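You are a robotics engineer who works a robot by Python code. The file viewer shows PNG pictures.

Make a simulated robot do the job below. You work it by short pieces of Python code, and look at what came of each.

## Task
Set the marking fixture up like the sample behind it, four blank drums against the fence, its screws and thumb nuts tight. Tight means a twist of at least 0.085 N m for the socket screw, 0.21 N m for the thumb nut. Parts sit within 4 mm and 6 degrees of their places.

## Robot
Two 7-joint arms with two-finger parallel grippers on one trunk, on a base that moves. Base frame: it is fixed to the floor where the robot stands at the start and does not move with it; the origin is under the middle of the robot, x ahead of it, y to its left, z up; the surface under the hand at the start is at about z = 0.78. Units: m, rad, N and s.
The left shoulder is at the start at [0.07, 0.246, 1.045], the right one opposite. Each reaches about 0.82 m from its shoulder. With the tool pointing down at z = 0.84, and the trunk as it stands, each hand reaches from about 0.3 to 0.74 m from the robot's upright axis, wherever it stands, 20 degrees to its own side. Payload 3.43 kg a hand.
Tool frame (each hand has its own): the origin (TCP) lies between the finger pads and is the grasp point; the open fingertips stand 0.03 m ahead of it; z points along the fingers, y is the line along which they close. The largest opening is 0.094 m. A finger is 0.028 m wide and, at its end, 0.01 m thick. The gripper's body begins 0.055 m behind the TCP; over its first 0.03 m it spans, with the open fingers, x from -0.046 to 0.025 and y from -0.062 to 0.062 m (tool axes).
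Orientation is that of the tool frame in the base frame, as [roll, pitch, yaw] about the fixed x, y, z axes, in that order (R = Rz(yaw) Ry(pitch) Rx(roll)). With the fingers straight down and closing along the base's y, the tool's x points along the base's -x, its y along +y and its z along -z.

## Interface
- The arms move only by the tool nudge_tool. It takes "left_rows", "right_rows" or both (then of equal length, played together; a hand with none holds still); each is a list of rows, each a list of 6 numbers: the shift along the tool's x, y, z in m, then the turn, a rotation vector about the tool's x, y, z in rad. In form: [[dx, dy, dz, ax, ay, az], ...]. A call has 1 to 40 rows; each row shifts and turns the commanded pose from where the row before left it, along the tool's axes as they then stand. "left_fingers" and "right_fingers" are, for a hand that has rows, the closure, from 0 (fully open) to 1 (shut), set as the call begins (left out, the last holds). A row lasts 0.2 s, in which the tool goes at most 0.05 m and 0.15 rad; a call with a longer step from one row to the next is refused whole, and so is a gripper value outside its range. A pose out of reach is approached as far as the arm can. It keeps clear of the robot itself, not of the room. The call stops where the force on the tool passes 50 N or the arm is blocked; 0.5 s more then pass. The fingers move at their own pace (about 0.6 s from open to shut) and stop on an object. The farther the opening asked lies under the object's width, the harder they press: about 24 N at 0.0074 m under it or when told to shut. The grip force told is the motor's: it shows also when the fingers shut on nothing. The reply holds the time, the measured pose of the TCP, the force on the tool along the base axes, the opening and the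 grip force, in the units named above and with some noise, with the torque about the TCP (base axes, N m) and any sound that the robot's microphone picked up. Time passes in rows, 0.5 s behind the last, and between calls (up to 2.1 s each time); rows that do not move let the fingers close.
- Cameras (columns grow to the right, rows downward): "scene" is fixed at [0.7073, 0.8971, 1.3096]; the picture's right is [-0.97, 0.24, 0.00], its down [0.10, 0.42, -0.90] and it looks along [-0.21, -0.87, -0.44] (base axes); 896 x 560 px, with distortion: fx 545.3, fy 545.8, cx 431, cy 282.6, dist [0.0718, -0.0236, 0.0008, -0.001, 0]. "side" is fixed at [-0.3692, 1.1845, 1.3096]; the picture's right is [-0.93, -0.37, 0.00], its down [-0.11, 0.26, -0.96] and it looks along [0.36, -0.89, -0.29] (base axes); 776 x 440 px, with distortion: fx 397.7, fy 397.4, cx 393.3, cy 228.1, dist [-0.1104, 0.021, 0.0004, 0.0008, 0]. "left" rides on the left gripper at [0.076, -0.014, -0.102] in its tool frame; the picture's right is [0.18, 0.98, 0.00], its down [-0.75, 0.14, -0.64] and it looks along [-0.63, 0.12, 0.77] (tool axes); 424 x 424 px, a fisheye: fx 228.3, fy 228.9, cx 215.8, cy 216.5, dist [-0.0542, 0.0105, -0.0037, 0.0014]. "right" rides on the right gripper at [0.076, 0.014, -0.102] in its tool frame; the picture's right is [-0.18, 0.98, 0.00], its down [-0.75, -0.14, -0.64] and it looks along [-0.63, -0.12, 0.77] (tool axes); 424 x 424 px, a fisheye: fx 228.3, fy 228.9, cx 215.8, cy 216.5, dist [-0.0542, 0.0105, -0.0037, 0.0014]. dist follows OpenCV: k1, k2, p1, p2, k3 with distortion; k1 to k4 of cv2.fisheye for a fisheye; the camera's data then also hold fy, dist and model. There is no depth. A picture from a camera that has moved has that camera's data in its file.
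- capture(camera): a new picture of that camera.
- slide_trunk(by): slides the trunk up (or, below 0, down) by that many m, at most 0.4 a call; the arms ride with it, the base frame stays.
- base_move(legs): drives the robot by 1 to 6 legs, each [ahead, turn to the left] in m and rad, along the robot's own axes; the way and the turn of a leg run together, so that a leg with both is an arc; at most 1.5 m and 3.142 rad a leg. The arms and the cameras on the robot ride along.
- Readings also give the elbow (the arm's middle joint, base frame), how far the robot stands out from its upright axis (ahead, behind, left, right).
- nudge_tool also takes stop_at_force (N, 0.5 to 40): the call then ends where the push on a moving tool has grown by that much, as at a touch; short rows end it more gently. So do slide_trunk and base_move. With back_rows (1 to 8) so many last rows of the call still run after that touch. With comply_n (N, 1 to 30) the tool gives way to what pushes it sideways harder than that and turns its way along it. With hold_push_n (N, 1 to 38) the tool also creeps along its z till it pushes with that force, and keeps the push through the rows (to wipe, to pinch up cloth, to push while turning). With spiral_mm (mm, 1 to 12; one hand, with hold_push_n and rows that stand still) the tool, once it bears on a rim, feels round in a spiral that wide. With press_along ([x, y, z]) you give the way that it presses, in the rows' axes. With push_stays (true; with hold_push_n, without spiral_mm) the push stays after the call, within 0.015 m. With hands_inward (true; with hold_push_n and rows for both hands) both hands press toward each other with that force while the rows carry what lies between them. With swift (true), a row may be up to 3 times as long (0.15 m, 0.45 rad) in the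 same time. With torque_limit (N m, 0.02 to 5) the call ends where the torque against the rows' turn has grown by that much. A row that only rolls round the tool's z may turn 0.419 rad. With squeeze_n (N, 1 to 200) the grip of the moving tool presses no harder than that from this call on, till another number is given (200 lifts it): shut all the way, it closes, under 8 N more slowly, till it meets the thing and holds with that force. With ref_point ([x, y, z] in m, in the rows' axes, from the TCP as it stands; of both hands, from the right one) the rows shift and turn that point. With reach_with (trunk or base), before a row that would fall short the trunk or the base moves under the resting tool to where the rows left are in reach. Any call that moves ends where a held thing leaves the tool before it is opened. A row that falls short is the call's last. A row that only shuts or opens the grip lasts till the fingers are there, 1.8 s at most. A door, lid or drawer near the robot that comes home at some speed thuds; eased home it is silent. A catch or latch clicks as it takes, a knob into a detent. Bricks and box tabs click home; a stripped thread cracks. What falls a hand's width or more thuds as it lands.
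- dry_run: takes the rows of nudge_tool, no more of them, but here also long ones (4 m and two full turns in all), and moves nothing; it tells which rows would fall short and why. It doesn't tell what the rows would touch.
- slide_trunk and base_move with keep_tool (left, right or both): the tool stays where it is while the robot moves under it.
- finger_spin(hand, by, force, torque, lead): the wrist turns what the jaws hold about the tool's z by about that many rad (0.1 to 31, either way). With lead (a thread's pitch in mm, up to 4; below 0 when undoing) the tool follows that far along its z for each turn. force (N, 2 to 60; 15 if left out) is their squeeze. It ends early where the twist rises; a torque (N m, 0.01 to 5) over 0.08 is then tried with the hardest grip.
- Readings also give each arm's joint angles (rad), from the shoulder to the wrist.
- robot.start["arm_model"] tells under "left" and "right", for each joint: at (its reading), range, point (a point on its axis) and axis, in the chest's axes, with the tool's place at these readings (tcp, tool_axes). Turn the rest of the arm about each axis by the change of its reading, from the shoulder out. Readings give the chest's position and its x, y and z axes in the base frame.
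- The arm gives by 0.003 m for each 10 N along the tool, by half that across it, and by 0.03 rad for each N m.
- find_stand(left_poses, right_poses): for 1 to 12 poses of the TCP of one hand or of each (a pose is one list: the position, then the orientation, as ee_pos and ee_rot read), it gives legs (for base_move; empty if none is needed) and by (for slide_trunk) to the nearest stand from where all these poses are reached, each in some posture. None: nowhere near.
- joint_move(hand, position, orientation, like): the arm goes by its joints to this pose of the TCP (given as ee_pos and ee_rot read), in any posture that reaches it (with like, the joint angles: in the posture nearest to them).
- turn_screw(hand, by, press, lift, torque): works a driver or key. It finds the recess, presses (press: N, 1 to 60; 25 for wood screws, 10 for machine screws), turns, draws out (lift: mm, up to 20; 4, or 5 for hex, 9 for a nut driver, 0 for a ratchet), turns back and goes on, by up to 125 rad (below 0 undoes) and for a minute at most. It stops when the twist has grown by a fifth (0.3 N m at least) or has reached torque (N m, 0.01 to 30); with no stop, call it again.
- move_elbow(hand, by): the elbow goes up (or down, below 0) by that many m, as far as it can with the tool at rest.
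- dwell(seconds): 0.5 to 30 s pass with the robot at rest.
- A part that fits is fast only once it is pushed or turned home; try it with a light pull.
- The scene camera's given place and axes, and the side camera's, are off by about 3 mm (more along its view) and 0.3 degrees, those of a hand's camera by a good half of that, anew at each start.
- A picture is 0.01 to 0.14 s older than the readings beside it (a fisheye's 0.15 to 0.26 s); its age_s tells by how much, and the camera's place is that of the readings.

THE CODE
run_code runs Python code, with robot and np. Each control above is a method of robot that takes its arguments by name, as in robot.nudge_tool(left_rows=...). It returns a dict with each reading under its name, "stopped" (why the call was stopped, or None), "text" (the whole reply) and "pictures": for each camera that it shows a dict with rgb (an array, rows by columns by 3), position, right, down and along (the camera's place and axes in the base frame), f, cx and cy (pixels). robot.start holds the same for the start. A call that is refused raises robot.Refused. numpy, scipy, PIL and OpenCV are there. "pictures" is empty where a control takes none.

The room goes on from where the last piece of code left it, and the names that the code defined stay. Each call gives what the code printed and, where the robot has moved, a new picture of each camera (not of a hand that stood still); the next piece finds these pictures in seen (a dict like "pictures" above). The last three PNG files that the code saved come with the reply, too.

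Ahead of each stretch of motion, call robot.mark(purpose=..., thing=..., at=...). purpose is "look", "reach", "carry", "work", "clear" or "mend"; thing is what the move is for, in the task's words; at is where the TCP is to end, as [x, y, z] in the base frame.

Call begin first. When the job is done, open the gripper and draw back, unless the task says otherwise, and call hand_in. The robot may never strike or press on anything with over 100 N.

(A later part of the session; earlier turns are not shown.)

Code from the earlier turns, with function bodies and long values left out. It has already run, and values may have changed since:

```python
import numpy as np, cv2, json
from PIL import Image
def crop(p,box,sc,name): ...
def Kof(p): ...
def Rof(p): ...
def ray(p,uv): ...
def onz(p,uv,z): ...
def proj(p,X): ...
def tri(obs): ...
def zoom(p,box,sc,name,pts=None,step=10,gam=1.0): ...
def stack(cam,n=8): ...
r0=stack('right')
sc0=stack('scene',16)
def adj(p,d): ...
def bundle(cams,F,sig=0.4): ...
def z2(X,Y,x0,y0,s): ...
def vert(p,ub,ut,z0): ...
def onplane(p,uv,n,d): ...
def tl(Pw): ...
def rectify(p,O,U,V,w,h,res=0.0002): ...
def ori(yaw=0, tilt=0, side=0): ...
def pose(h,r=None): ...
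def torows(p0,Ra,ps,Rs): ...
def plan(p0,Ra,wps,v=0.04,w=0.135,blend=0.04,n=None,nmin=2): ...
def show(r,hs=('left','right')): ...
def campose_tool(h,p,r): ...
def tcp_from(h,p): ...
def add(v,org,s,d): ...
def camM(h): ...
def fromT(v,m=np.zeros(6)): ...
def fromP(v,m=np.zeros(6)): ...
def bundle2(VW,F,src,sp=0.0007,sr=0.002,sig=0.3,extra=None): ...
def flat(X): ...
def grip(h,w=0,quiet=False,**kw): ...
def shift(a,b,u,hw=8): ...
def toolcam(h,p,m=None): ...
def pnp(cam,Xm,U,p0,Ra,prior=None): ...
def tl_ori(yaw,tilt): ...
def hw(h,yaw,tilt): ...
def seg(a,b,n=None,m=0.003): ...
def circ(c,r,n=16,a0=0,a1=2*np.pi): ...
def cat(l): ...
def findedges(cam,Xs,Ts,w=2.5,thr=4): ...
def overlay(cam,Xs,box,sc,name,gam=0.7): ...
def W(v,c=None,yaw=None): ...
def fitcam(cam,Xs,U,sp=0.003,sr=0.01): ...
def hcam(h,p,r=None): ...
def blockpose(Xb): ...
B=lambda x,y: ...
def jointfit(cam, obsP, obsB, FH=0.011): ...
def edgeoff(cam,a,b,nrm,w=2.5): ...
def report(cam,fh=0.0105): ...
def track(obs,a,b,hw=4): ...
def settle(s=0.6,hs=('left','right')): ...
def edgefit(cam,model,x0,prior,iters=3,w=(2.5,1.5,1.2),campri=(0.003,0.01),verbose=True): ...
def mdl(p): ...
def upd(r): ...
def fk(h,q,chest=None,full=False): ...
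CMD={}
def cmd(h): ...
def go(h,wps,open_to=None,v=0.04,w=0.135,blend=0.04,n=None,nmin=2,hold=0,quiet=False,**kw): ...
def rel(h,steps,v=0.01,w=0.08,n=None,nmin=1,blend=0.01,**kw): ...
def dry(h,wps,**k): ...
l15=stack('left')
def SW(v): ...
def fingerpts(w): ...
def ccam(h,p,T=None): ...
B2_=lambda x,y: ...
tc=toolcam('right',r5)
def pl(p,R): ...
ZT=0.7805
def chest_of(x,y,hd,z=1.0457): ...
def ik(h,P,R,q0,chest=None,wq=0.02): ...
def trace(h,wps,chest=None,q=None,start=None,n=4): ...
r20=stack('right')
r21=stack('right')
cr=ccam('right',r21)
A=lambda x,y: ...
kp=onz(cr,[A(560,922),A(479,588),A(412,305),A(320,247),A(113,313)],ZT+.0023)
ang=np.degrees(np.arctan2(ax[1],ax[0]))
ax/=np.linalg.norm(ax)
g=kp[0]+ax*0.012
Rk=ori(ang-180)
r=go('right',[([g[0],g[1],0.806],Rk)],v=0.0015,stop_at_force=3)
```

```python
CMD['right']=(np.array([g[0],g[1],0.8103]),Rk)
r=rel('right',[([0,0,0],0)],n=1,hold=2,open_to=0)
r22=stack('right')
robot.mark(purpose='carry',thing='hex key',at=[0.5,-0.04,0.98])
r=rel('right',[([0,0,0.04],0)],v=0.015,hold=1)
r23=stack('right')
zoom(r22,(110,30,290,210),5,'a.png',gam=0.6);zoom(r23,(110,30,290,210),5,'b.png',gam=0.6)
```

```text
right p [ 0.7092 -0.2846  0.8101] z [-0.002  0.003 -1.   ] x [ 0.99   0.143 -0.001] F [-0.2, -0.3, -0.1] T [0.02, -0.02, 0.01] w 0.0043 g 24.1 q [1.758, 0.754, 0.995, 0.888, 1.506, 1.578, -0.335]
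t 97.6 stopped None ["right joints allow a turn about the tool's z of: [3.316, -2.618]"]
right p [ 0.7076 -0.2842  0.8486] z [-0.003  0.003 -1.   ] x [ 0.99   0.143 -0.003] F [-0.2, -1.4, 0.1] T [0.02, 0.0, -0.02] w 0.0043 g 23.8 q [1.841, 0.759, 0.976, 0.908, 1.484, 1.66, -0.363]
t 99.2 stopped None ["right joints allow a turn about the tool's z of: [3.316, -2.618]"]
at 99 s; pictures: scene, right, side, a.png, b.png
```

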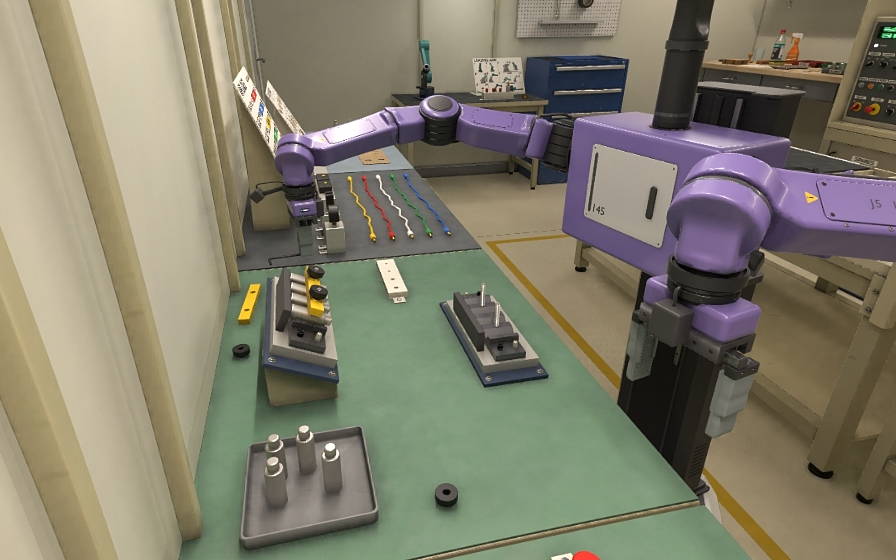

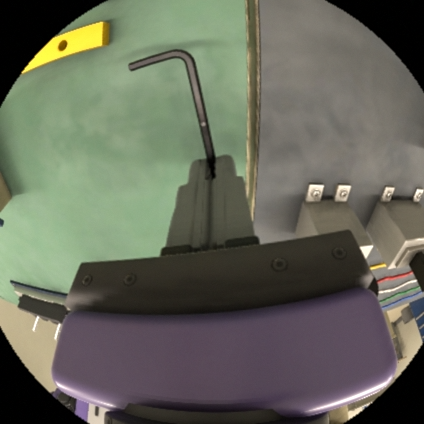

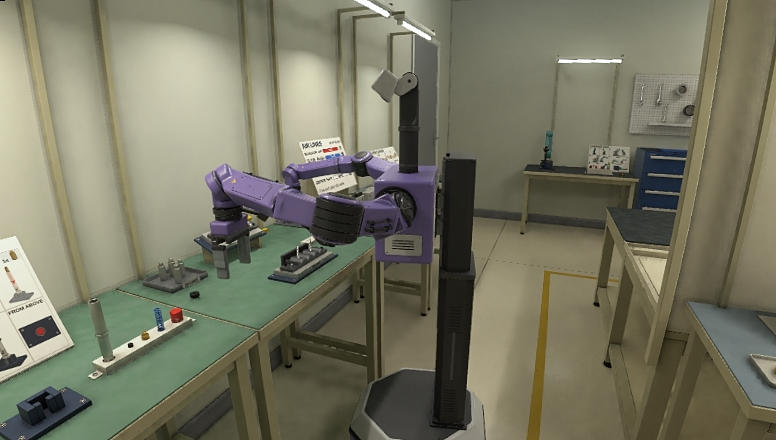

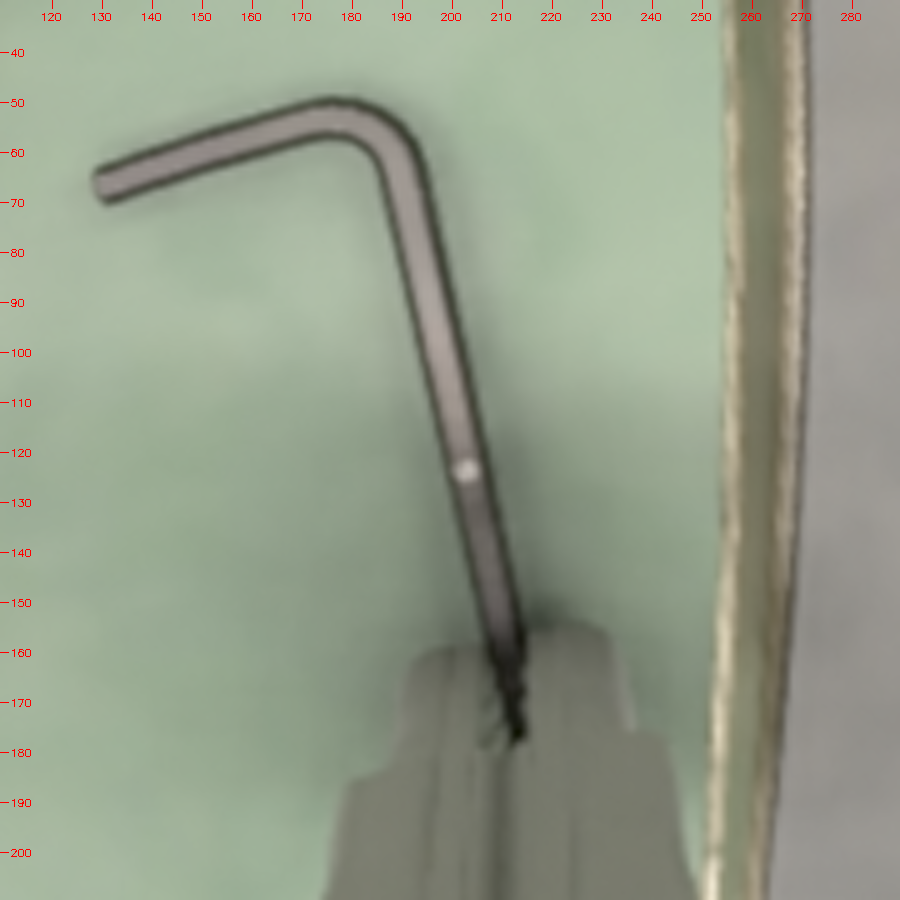

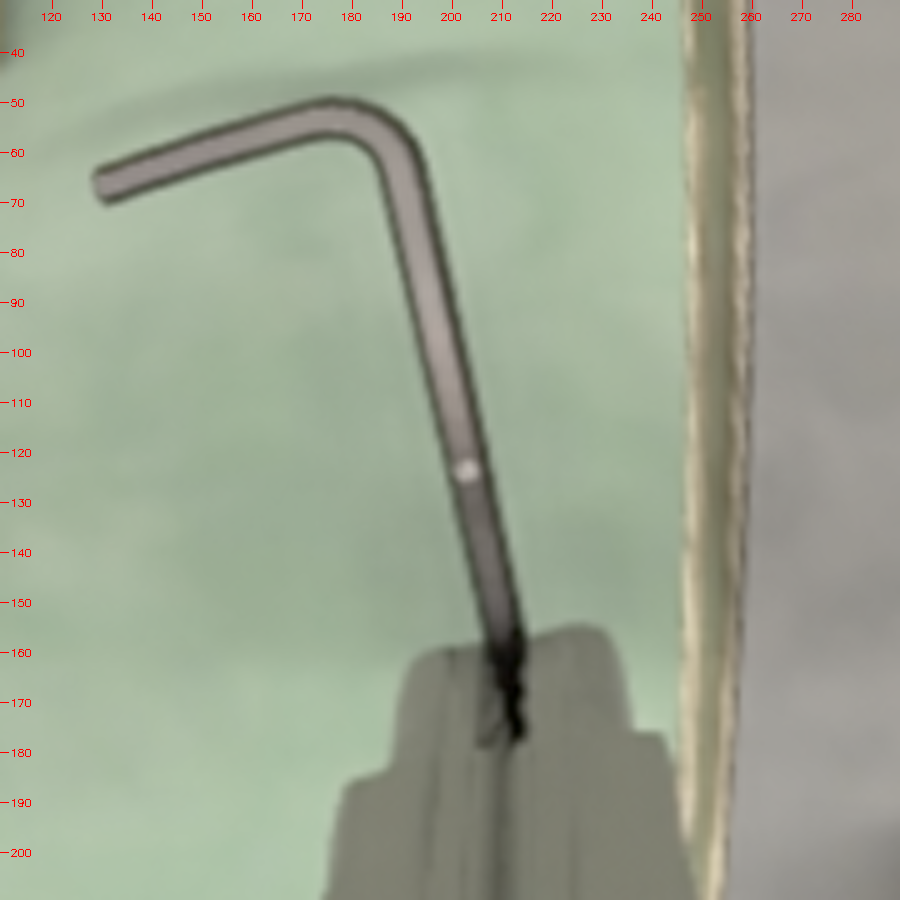

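```python
A=lambda x,y:z2(x,y,110,30,5)
kt=onz(tc,[A(506,635),A(467,470),A(400,175),A(310,122),A(100,186)],0.0275);print(kt)
RR=ori(-90,0,45);RL=ori(0,0,-45)
corner=np.array([0.5,0.0,1.0]);pR=corner-RR.apply([0.081,0,0.0275]);pL=pR+RR.apply([0.064,0,0.0275]);pre=pL-RL.apply([0,0,0.06])
wr=[([0.63,-0.24,0.92],ori(-145,0,12)),(pR,RR)];wl=[([0.44,0.25,1.02],ori(5,0,-20)),(pre,RL)]
dry('right',wr);dry('left',wl+[(pL,RL)])
```

```text
[[ 0.0139 -0.      0.0275]
 [ 0.0362 -0.0003  0.0275]
 [ 0.073  -0.0002  0.0275]
 [ 0.082  -0.0084  0.0275]
 [ 0.0823 -0.0334  0.0275]]
14 every row is in reach
16 every row is in reach
at 99 s; pictures: scene, side
```

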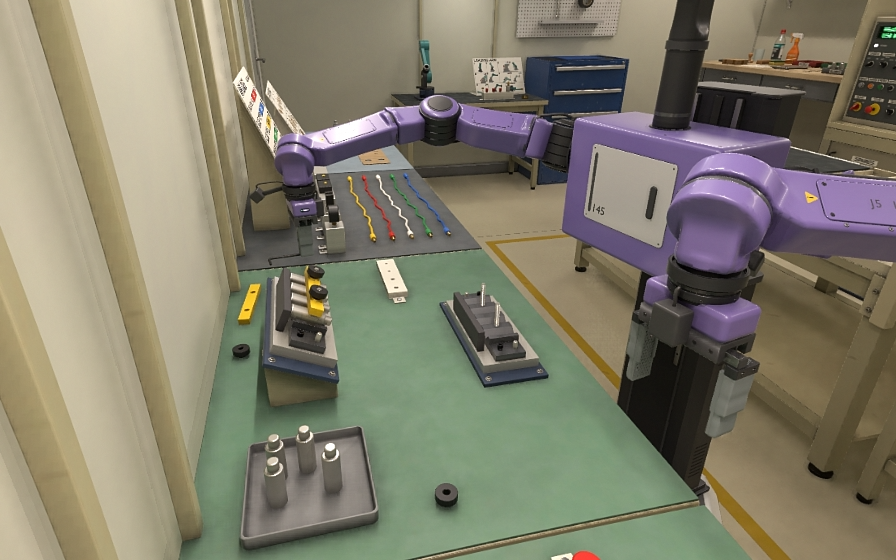

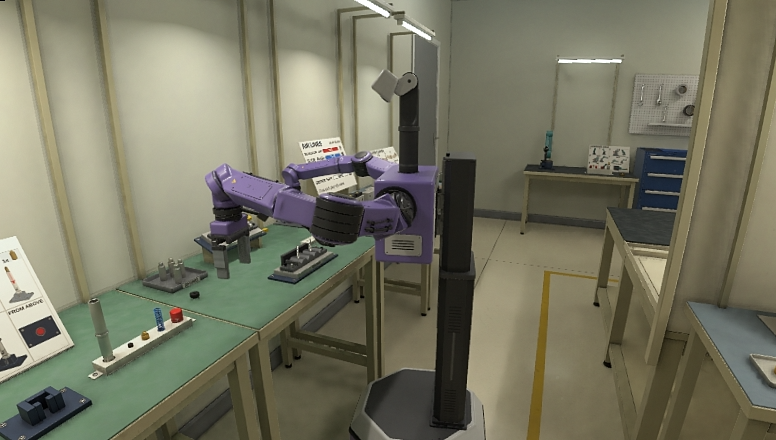

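```python
def go2(wl,wr,open_l=None,open_r=None,hold=0,v=0.04,w=0.135,blend=0.04,**kw):
    n=max(len(plan(*cmd('left'),wl,v,w,blend)),len(plan(*cmd('right'),wr,v,w,blend)));a={}
    for h,wp,o in(('left',wl,open_l),('right',wr,open_r)):
        p0,Ra=cmd(h);a[h+'_rows']=plan(p0,Ra,wp,v,w,blend,n)+[[0.]*6]*hold
        Rl=Ra
        for _,b in wp: Rl=b if b is not None else Rl
        a['_'+h]=(np.array(wp[-1][0],float),Rl)
        if o is not None: a[h+'_fingers']=float(1-o/0.094)
    tl_,tr_=a.pop('_left'),a.pop('_right')
    r=upd(robot.nudge_tool(**a,**kw));CMD['left'],CMD['right']=tl_,tr_
    if r['stopped'] or 'out of reach' in r['text']: CMD.clear()
    show(r);return r
robot.mark(purpose='carry',thing='hex key',at=pR.tolist())
r=go2(wl,wr,open_l=0.024,hold=3)
r24=stack('right');l24=stack('left');sc24=stack('scene')
def keypts(T,R): return T+R.apply([[x,0,.0275] for x in np.arange(-0.011,0.075,0.006)]+[[.082,y,.0275] for y in np.arange(-.009,-.034,-.006)])
KP=keypts(pR,RR)
zoom(l24,(130,70,300,240),6,'a.png',pts=proj(ccam('left',l24),KP),gam=0.7)
zoom(r24,(90,0,290,200),5,'b.png',pts=proj(ccam('right',r24),pre+RL.apply(fingerpts(0.024))),gam=0.6)
```

```text
left p [0.4994 0.0286 1.0307] z [-0.007 -0.704 -0.71 ] x [-1.     0.005  0.006] F [0.7, -0.2, 0.1] T [0.01, -0.01, -0.01] w 0.0244 g 0.0 q [2.073, 0.328, 1.25, 1.429, -0.113, -1.182, 0.887]
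right p [ 0.5002 -0.0764  0.9614] z [ 0.002  0.708 -0.706] x [0.001 0.706 0.708] F [0.0, -0.1, -0.1] T [-0.02, -0.02, 0.04] w 0.0043 g 24.8 q [2.014, 1.302, 1.234, 2.042, 1.918, 1.152, -1.086]
t 103.1 stopped None ["left joints allow a turn about the tool's z of: [4.712, -2.618]", "right joints allow a turn about the tool's z of: [4.538, -1.92]"]
at 103 s; pictures: scene, right, left, side, a.png, b.png
```

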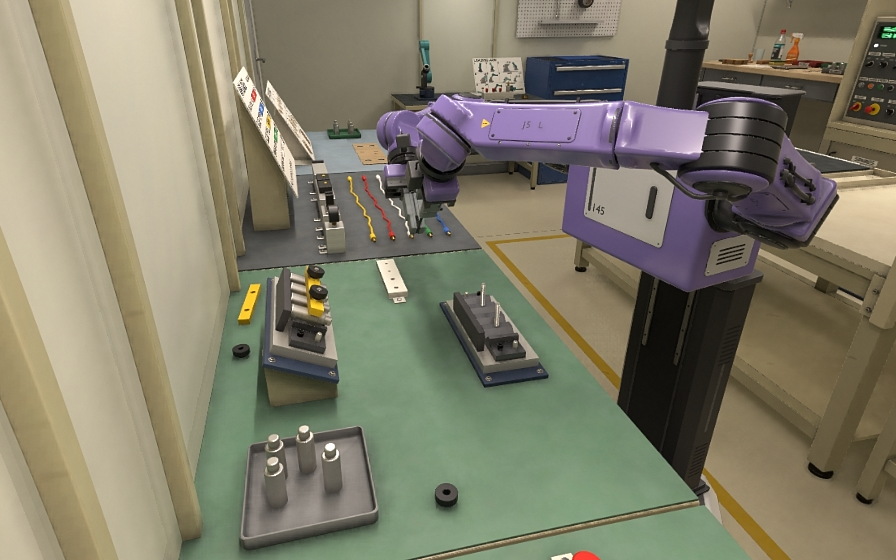

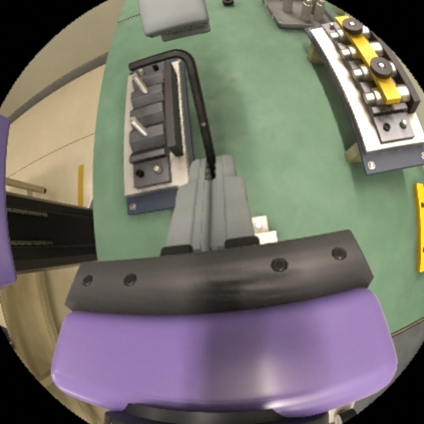

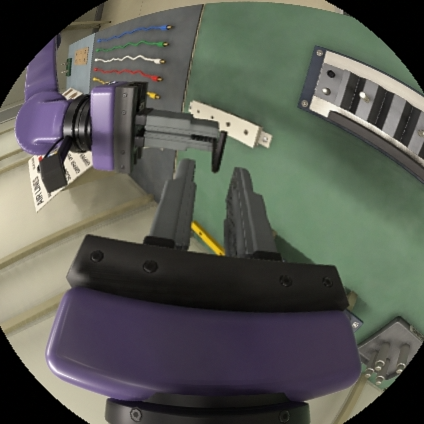

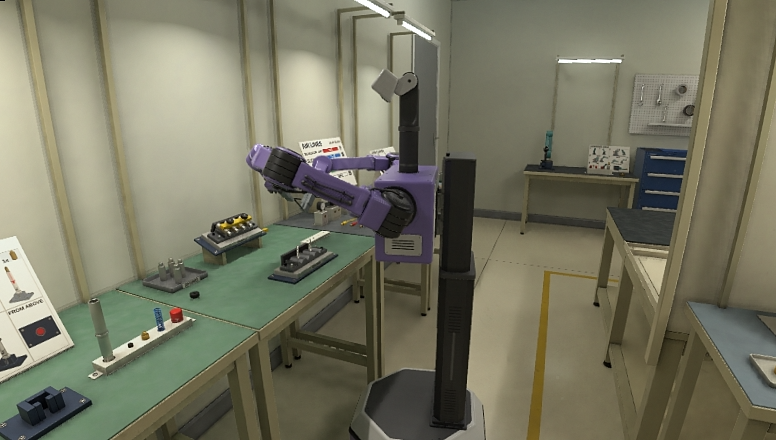

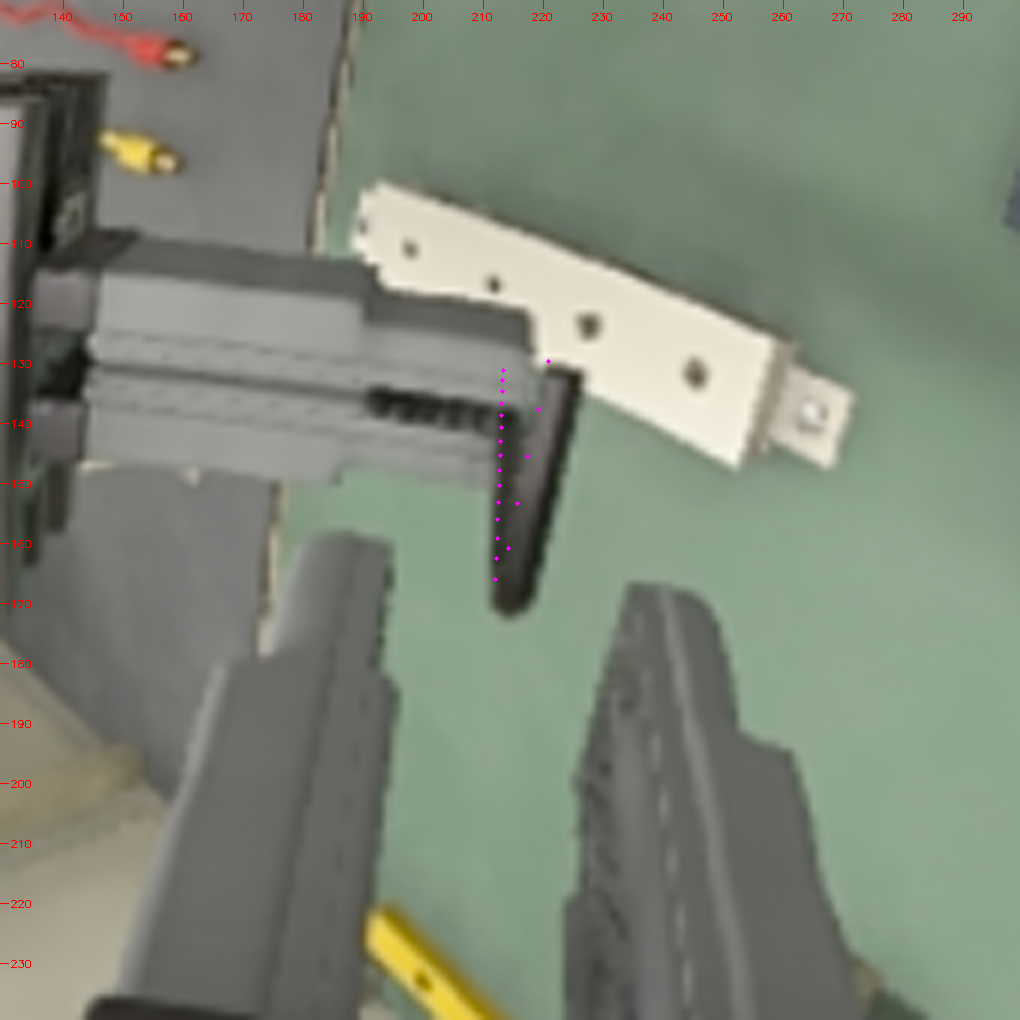

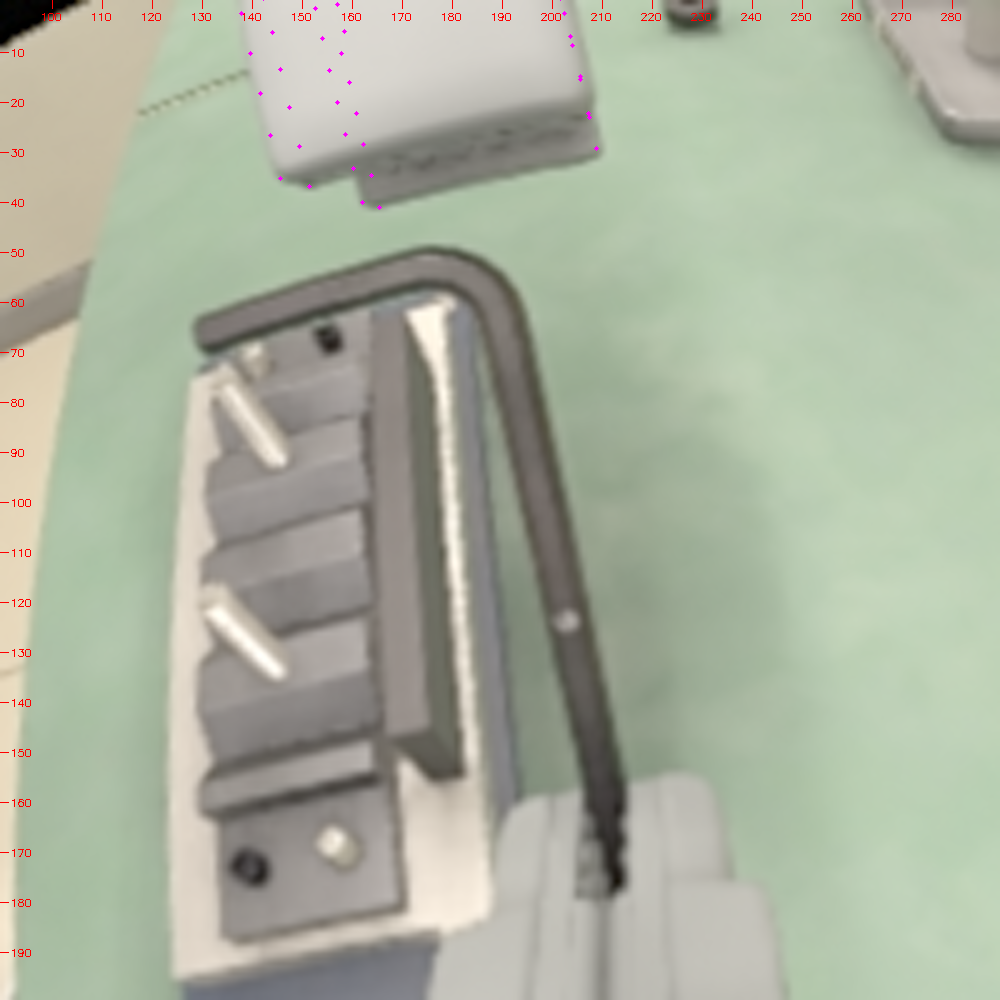

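```python
pL2=pL+RL.apply([-0.0004,0.0015,0])
robot.mark(purpose='reach',thing='hex key',at=pL2.tolist())
r=go('left',[(pL2,RL)],v=0.015,hold=3)
r25=stack('right');l25=stack('left')
zoom(l25,(130,90,300,260),6,'a.png',pts=proj(ccam('left',l25),KP),gam=0.7)
zoom(r25,(90,0,290,200),5,'b.png',pts=proj(tc,[[x,0,z] for x in(0.034,0.045,0.06) for z in(0.0275,0.0055)]),gam=0.6)
```

```text
left p [ 0.5013 -0.0112  0.9869] z [-0.007 -0.704 -0.71 ] x [-1.     0.005  0.006] F [-1.0, 0.3, -0.1] T [0.0, -0.03, 0.01] w 0.0244 g 0.1 q [1.997, 0.23, 1.237, 1.41, -0.194, -1.056, 0.859]
t 105.1 stopped None ["left joints allow a turn about the tool's z of: [4.538, -2.793]"]
at 105 s; pictures: scene, left, side, a.png, b.png
```

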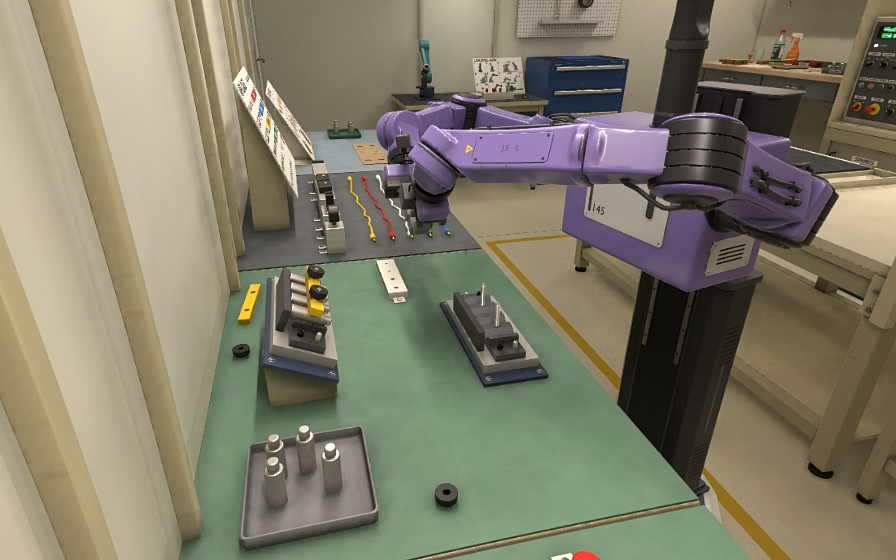

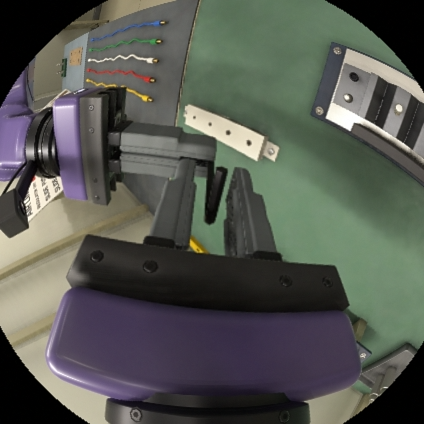

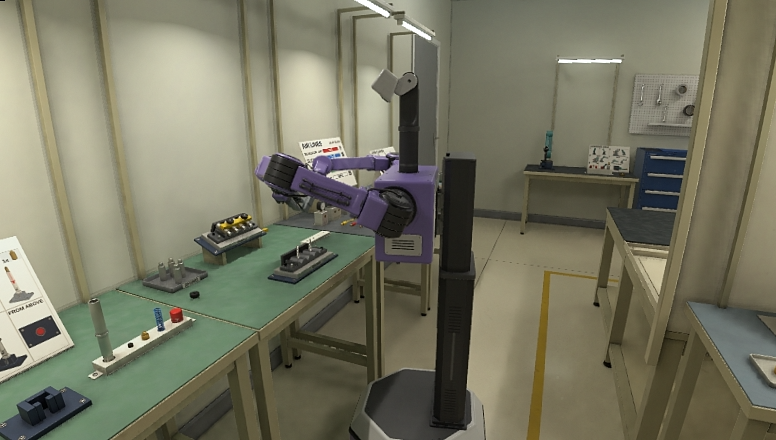

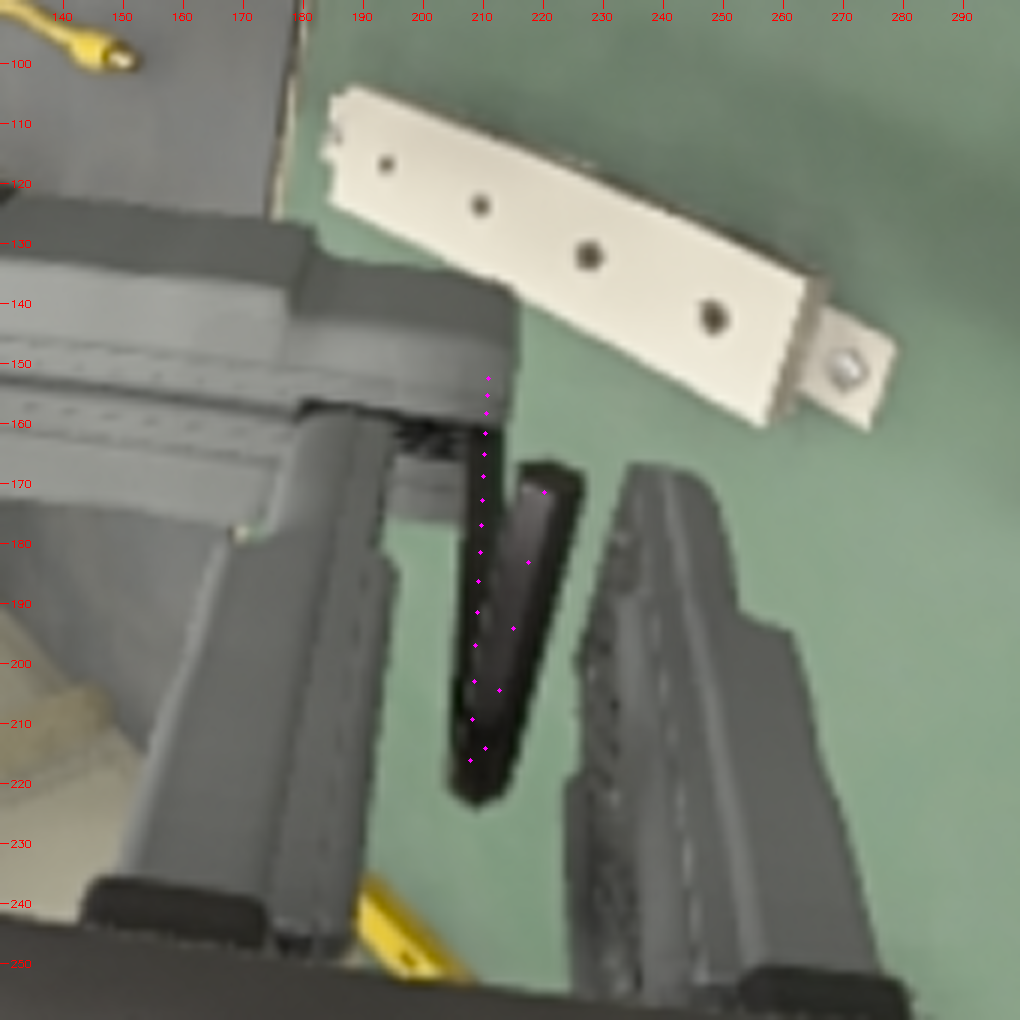

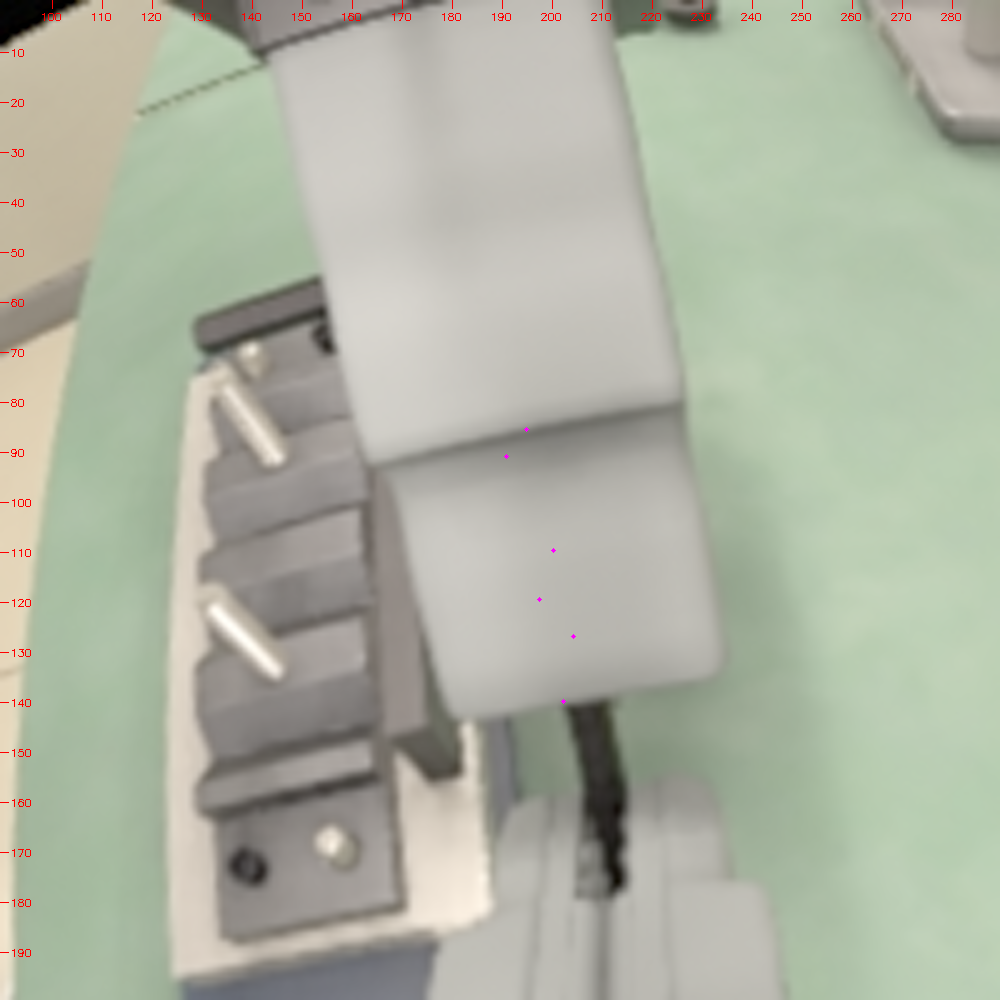

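```python
pL3=pL2+RL.apply([0.0019,-0.0009,0])
r=go('left',[(pL3,RL)],n=1,hold=2,quiet=True)
r=rel('left',[([0,0,0],0)],n=1,hold=2,open_to=0);show(r,('right',))
r26=stack('right');l26=stack('left')
zoom(l26,(130,90,300,260),6,'a.png',pts=proj(toolcam('left',l26),[[0,0,z] for z in np.arange(-0.01,0.08,0.01)]),gam=0.7)
zoom(r26,(90,0,290,200),5,'b.png',pts=proj(tc,[[x,0,z] for x in(0.034,0.045,0.06) for z in(0.0155,)]),gam=0.6)
```

```text
left p [ 0.5    -0.0124  0.9867] z [-0.    -0.707 -0.708] x [-1.     0.004 -0.003] F [0.7, -0.3, -0.2] T [0.02, 0.04, -0.03] w 0.0082 g 23.7 q [2.002, 0.237, 1.236, 1.426, -0.201, -1.04, 0.855]
t 106.8 stopped None ["left joints allow a turn about the tool's z of: [4.538, -2.793]"]
right p [ 0.5002 -0.0764  0.9613] z [ 0.002  0.708 -0.706] x [0.001 0.706 0.708] F [0.2, -0.1, -0.2] T [-0.01, -0.05, 0.0] w 0.0043 g 23.9 q [2.014, 1.302, 1.234, 2.042, 1.916, 1.152, -1.086]
t 106.8 stopped None ["left joints allow a turn about the tool's z of: [4.538, -2.793]"]
at 107 s; pictures: scene, left, side, a.png, b.png
```

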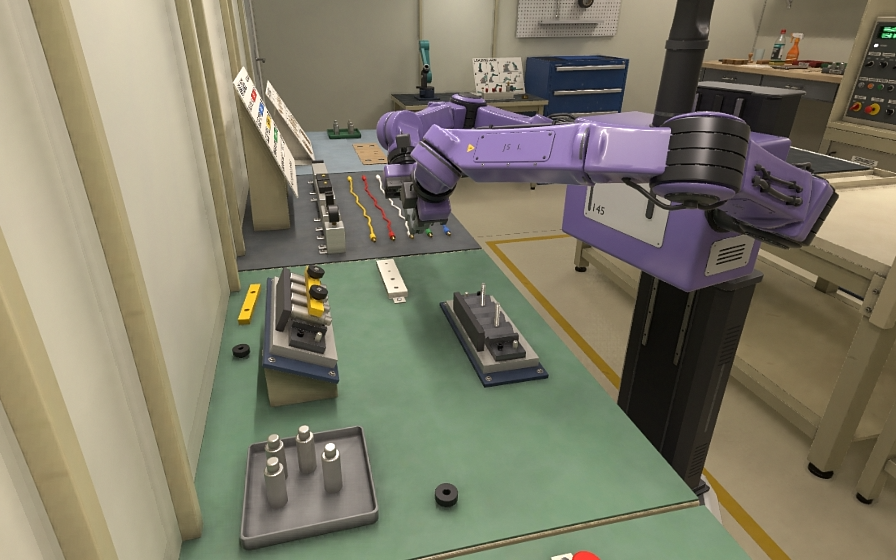

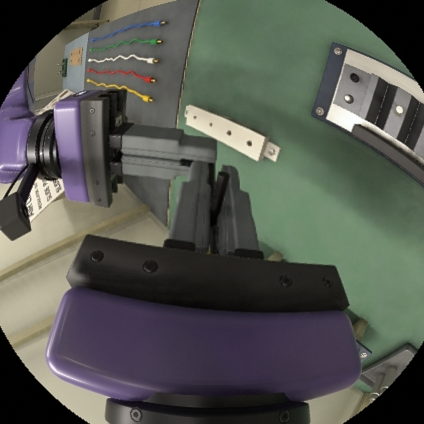

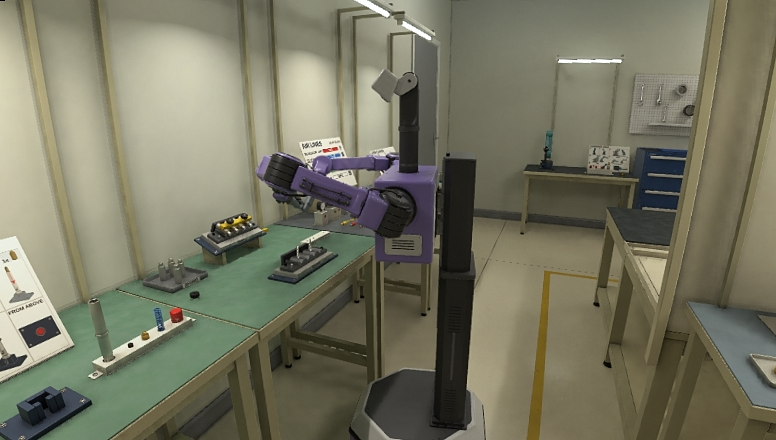

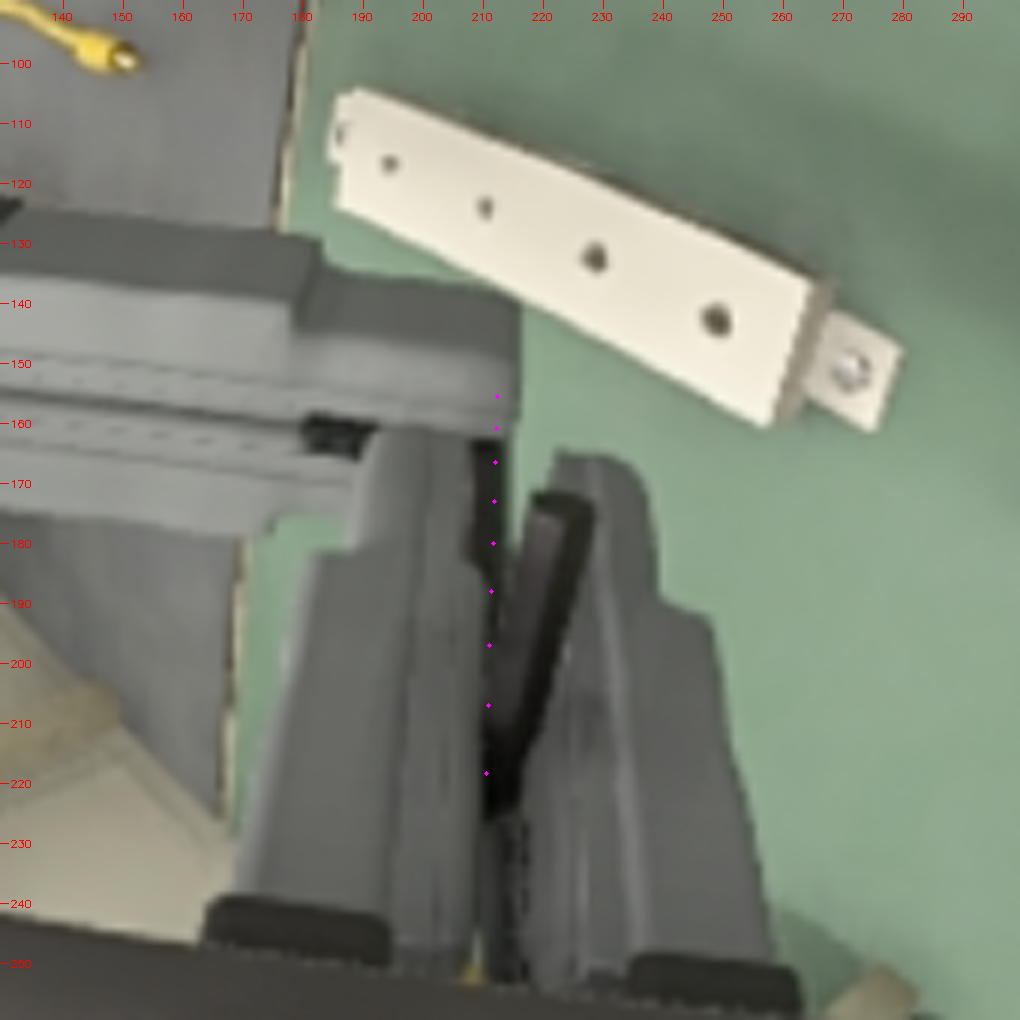

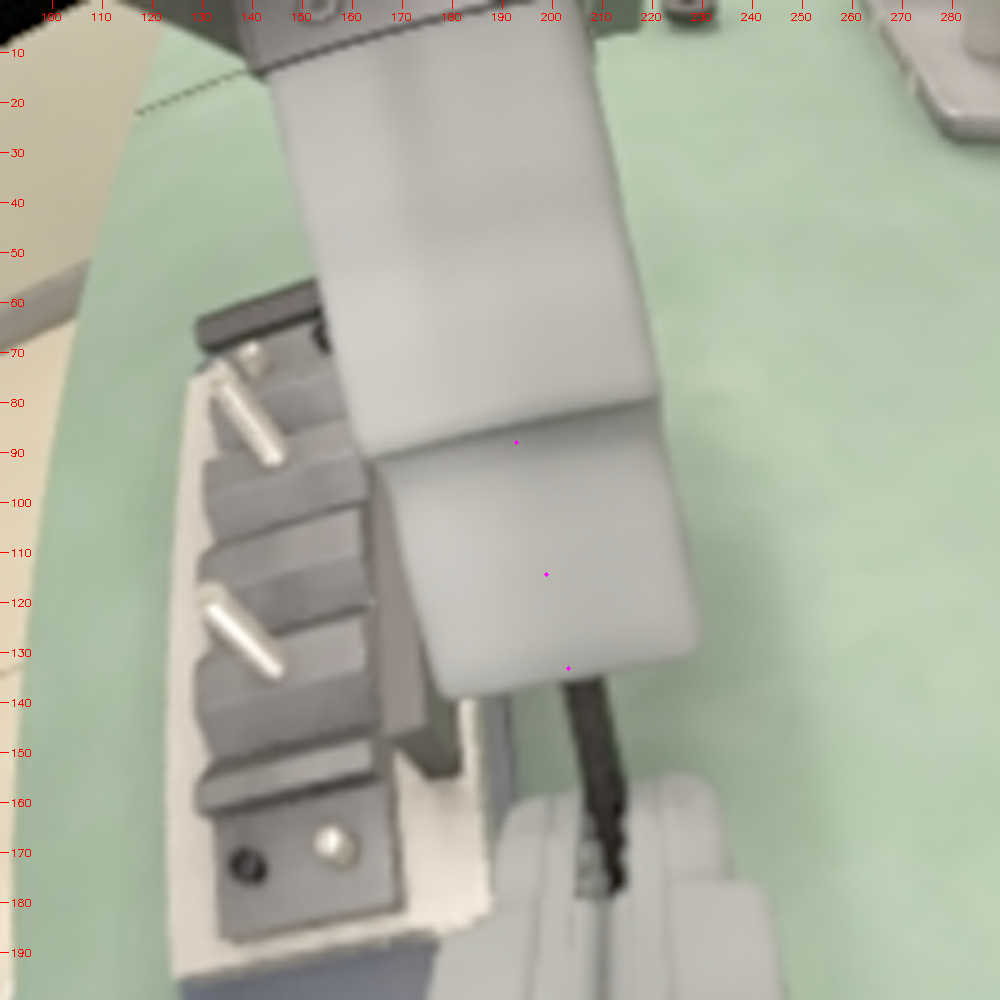

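```python
def faceview(p,h,s,w,name,dy=0):
    cam=toolcam(h,p)
    im=rectify(cam,[0.02,s*(w/2+dy),0.035],[-1,0,0],[0,0,-1],0.04,0.085,res=0.0001).astype(np.float32)
    g=im.mean(2);g=np.clip((g-20)/(110-20),0,1)*255
    return g.astype(np.uint8)
ims=[faceview(l15,'left',1,0.094,''),faceview(l15,'left',-1,0.094,''),faceview(r0,'right',1,0.094,''),faceview(r0,'right',-1,0.094,'')]
Image.fromarray(np.hstack(ims)).save('a.png')
q=dict(l15);q['rgb']=np.clip((l15['rgb']-20)*2.2,0,255);zoom(q,(260,165,350,275),9,'b.png')
q=dict(sc0);q['rgb']=np.clip((sc0['rgb']-20)*2.0,0,255);zoom(q,(580,220,640,300),12,'c.png')
```

```text
at 107 s; pictures: a.png, b.png, c.png
```

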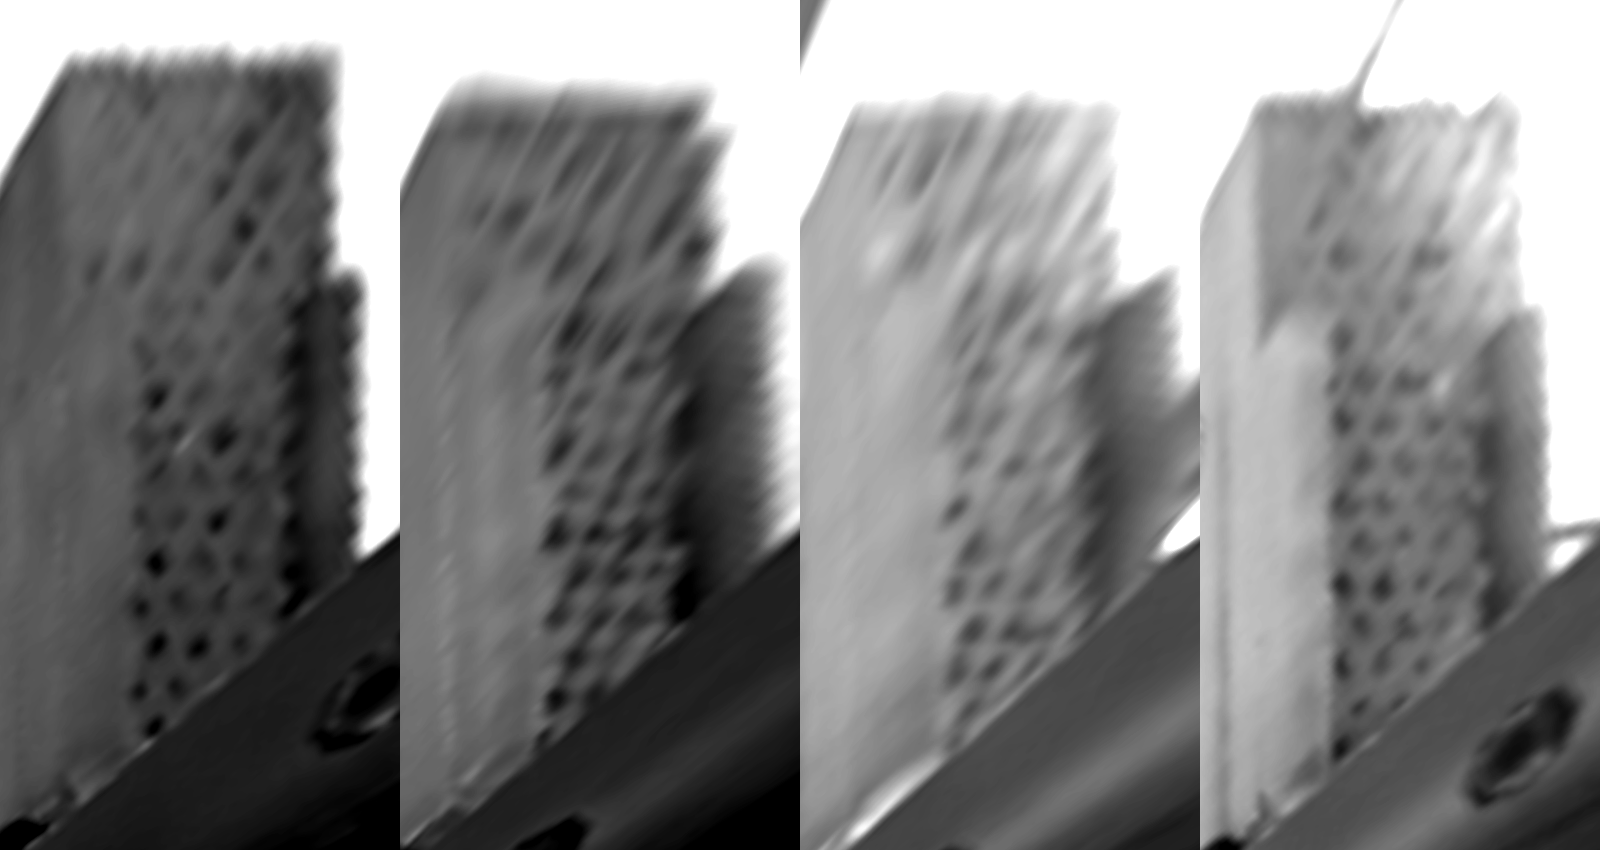

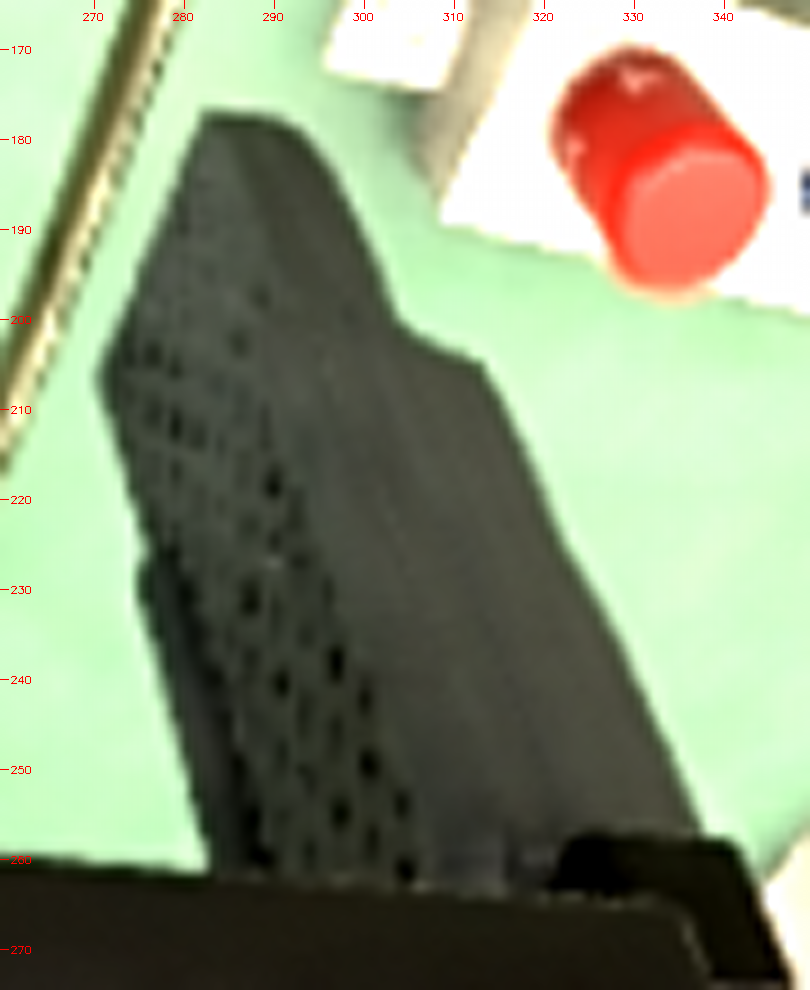

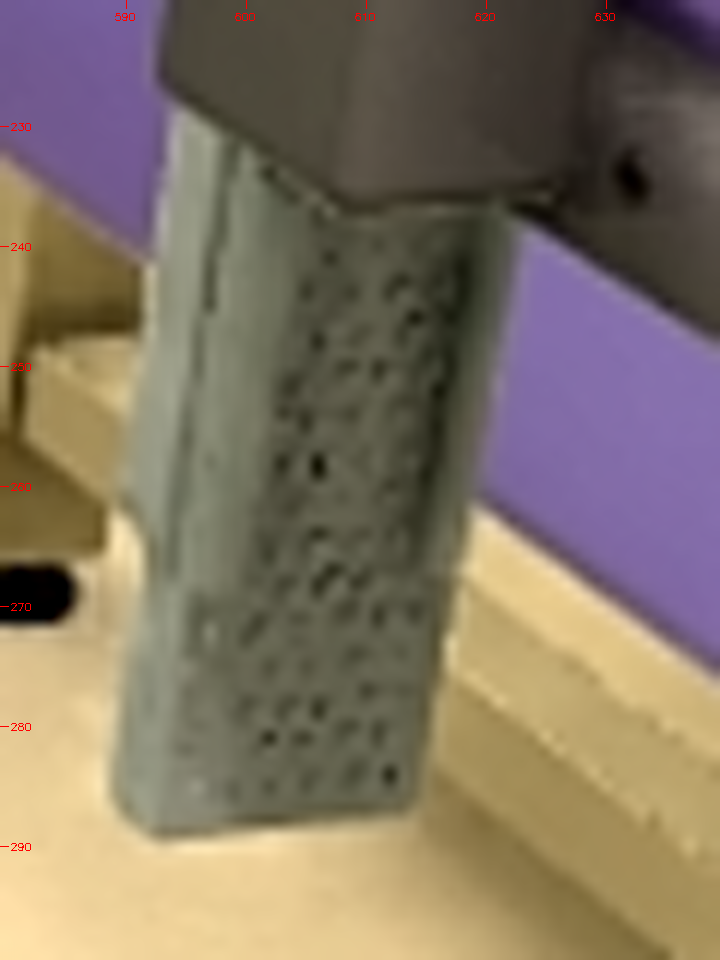

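```python
pL4=pL3+RL.apply([0,-0.0003,-0.025])
robot.mark(purpose='reach',thing='hex key',at=pL4.tolist())
r=grip('left',0.018,quiet=True)
r=go('left',[(pL4,RL)],v=0.012,hold=2,quiet=True)
r=rel('left',[([0,0,0],0)],n=1,hold=2,open_to=0);show(r,('right',))
r26=stack('right');l26=stack('left')
zoom(l26,(130,90,300,260),6,'a.png',pts=proj(toolcam('left',l26),[[0,0,z] for z in np.arange(0.01,0.101,0.01)]),gam=0.7)
zoom(r26,(90,0,290,200),5,'b.png',pts=proj(tc,[[x,0,z] for x in(0.059,0.07,0.085) for z in(0.0155,)]),gam=0.6)
```

```text
left p [0.5005 0.0057 1.0054] z [ 0.    -0.709 -0.706] x [-1.     0.003 -0.003] F [-0.5, 0.2, -0.6] T [-0.06, 0.0, -0.08] w 0.0044 g 24.4 q [2.03, 0.283, 1.243, 1.435, -0.168, -1.093, 0.86]
t 110.0 stopped None ["left joints allow a turn about the tool's z of: [4.538, -2.618]"]
right p [ 0.5002 -0.0765  0.9613] z [ 0.002  0.71  -0.704] x [0.001 0.704 0.71 ] F [-0.2, -0.7, -0.3] T [0.08, -0.02, 0.0] w 0.0043 g 23.9 q [2.014, 1.304, 1.234, 2.04, 1.92, 1.152, -1.087]
t 110.0 stopped None ["left joints allow a turn about the tool's z of: [4.538, -2.618]"]
at 110 s; pictures: scene, left, side, a.png, b.png
```

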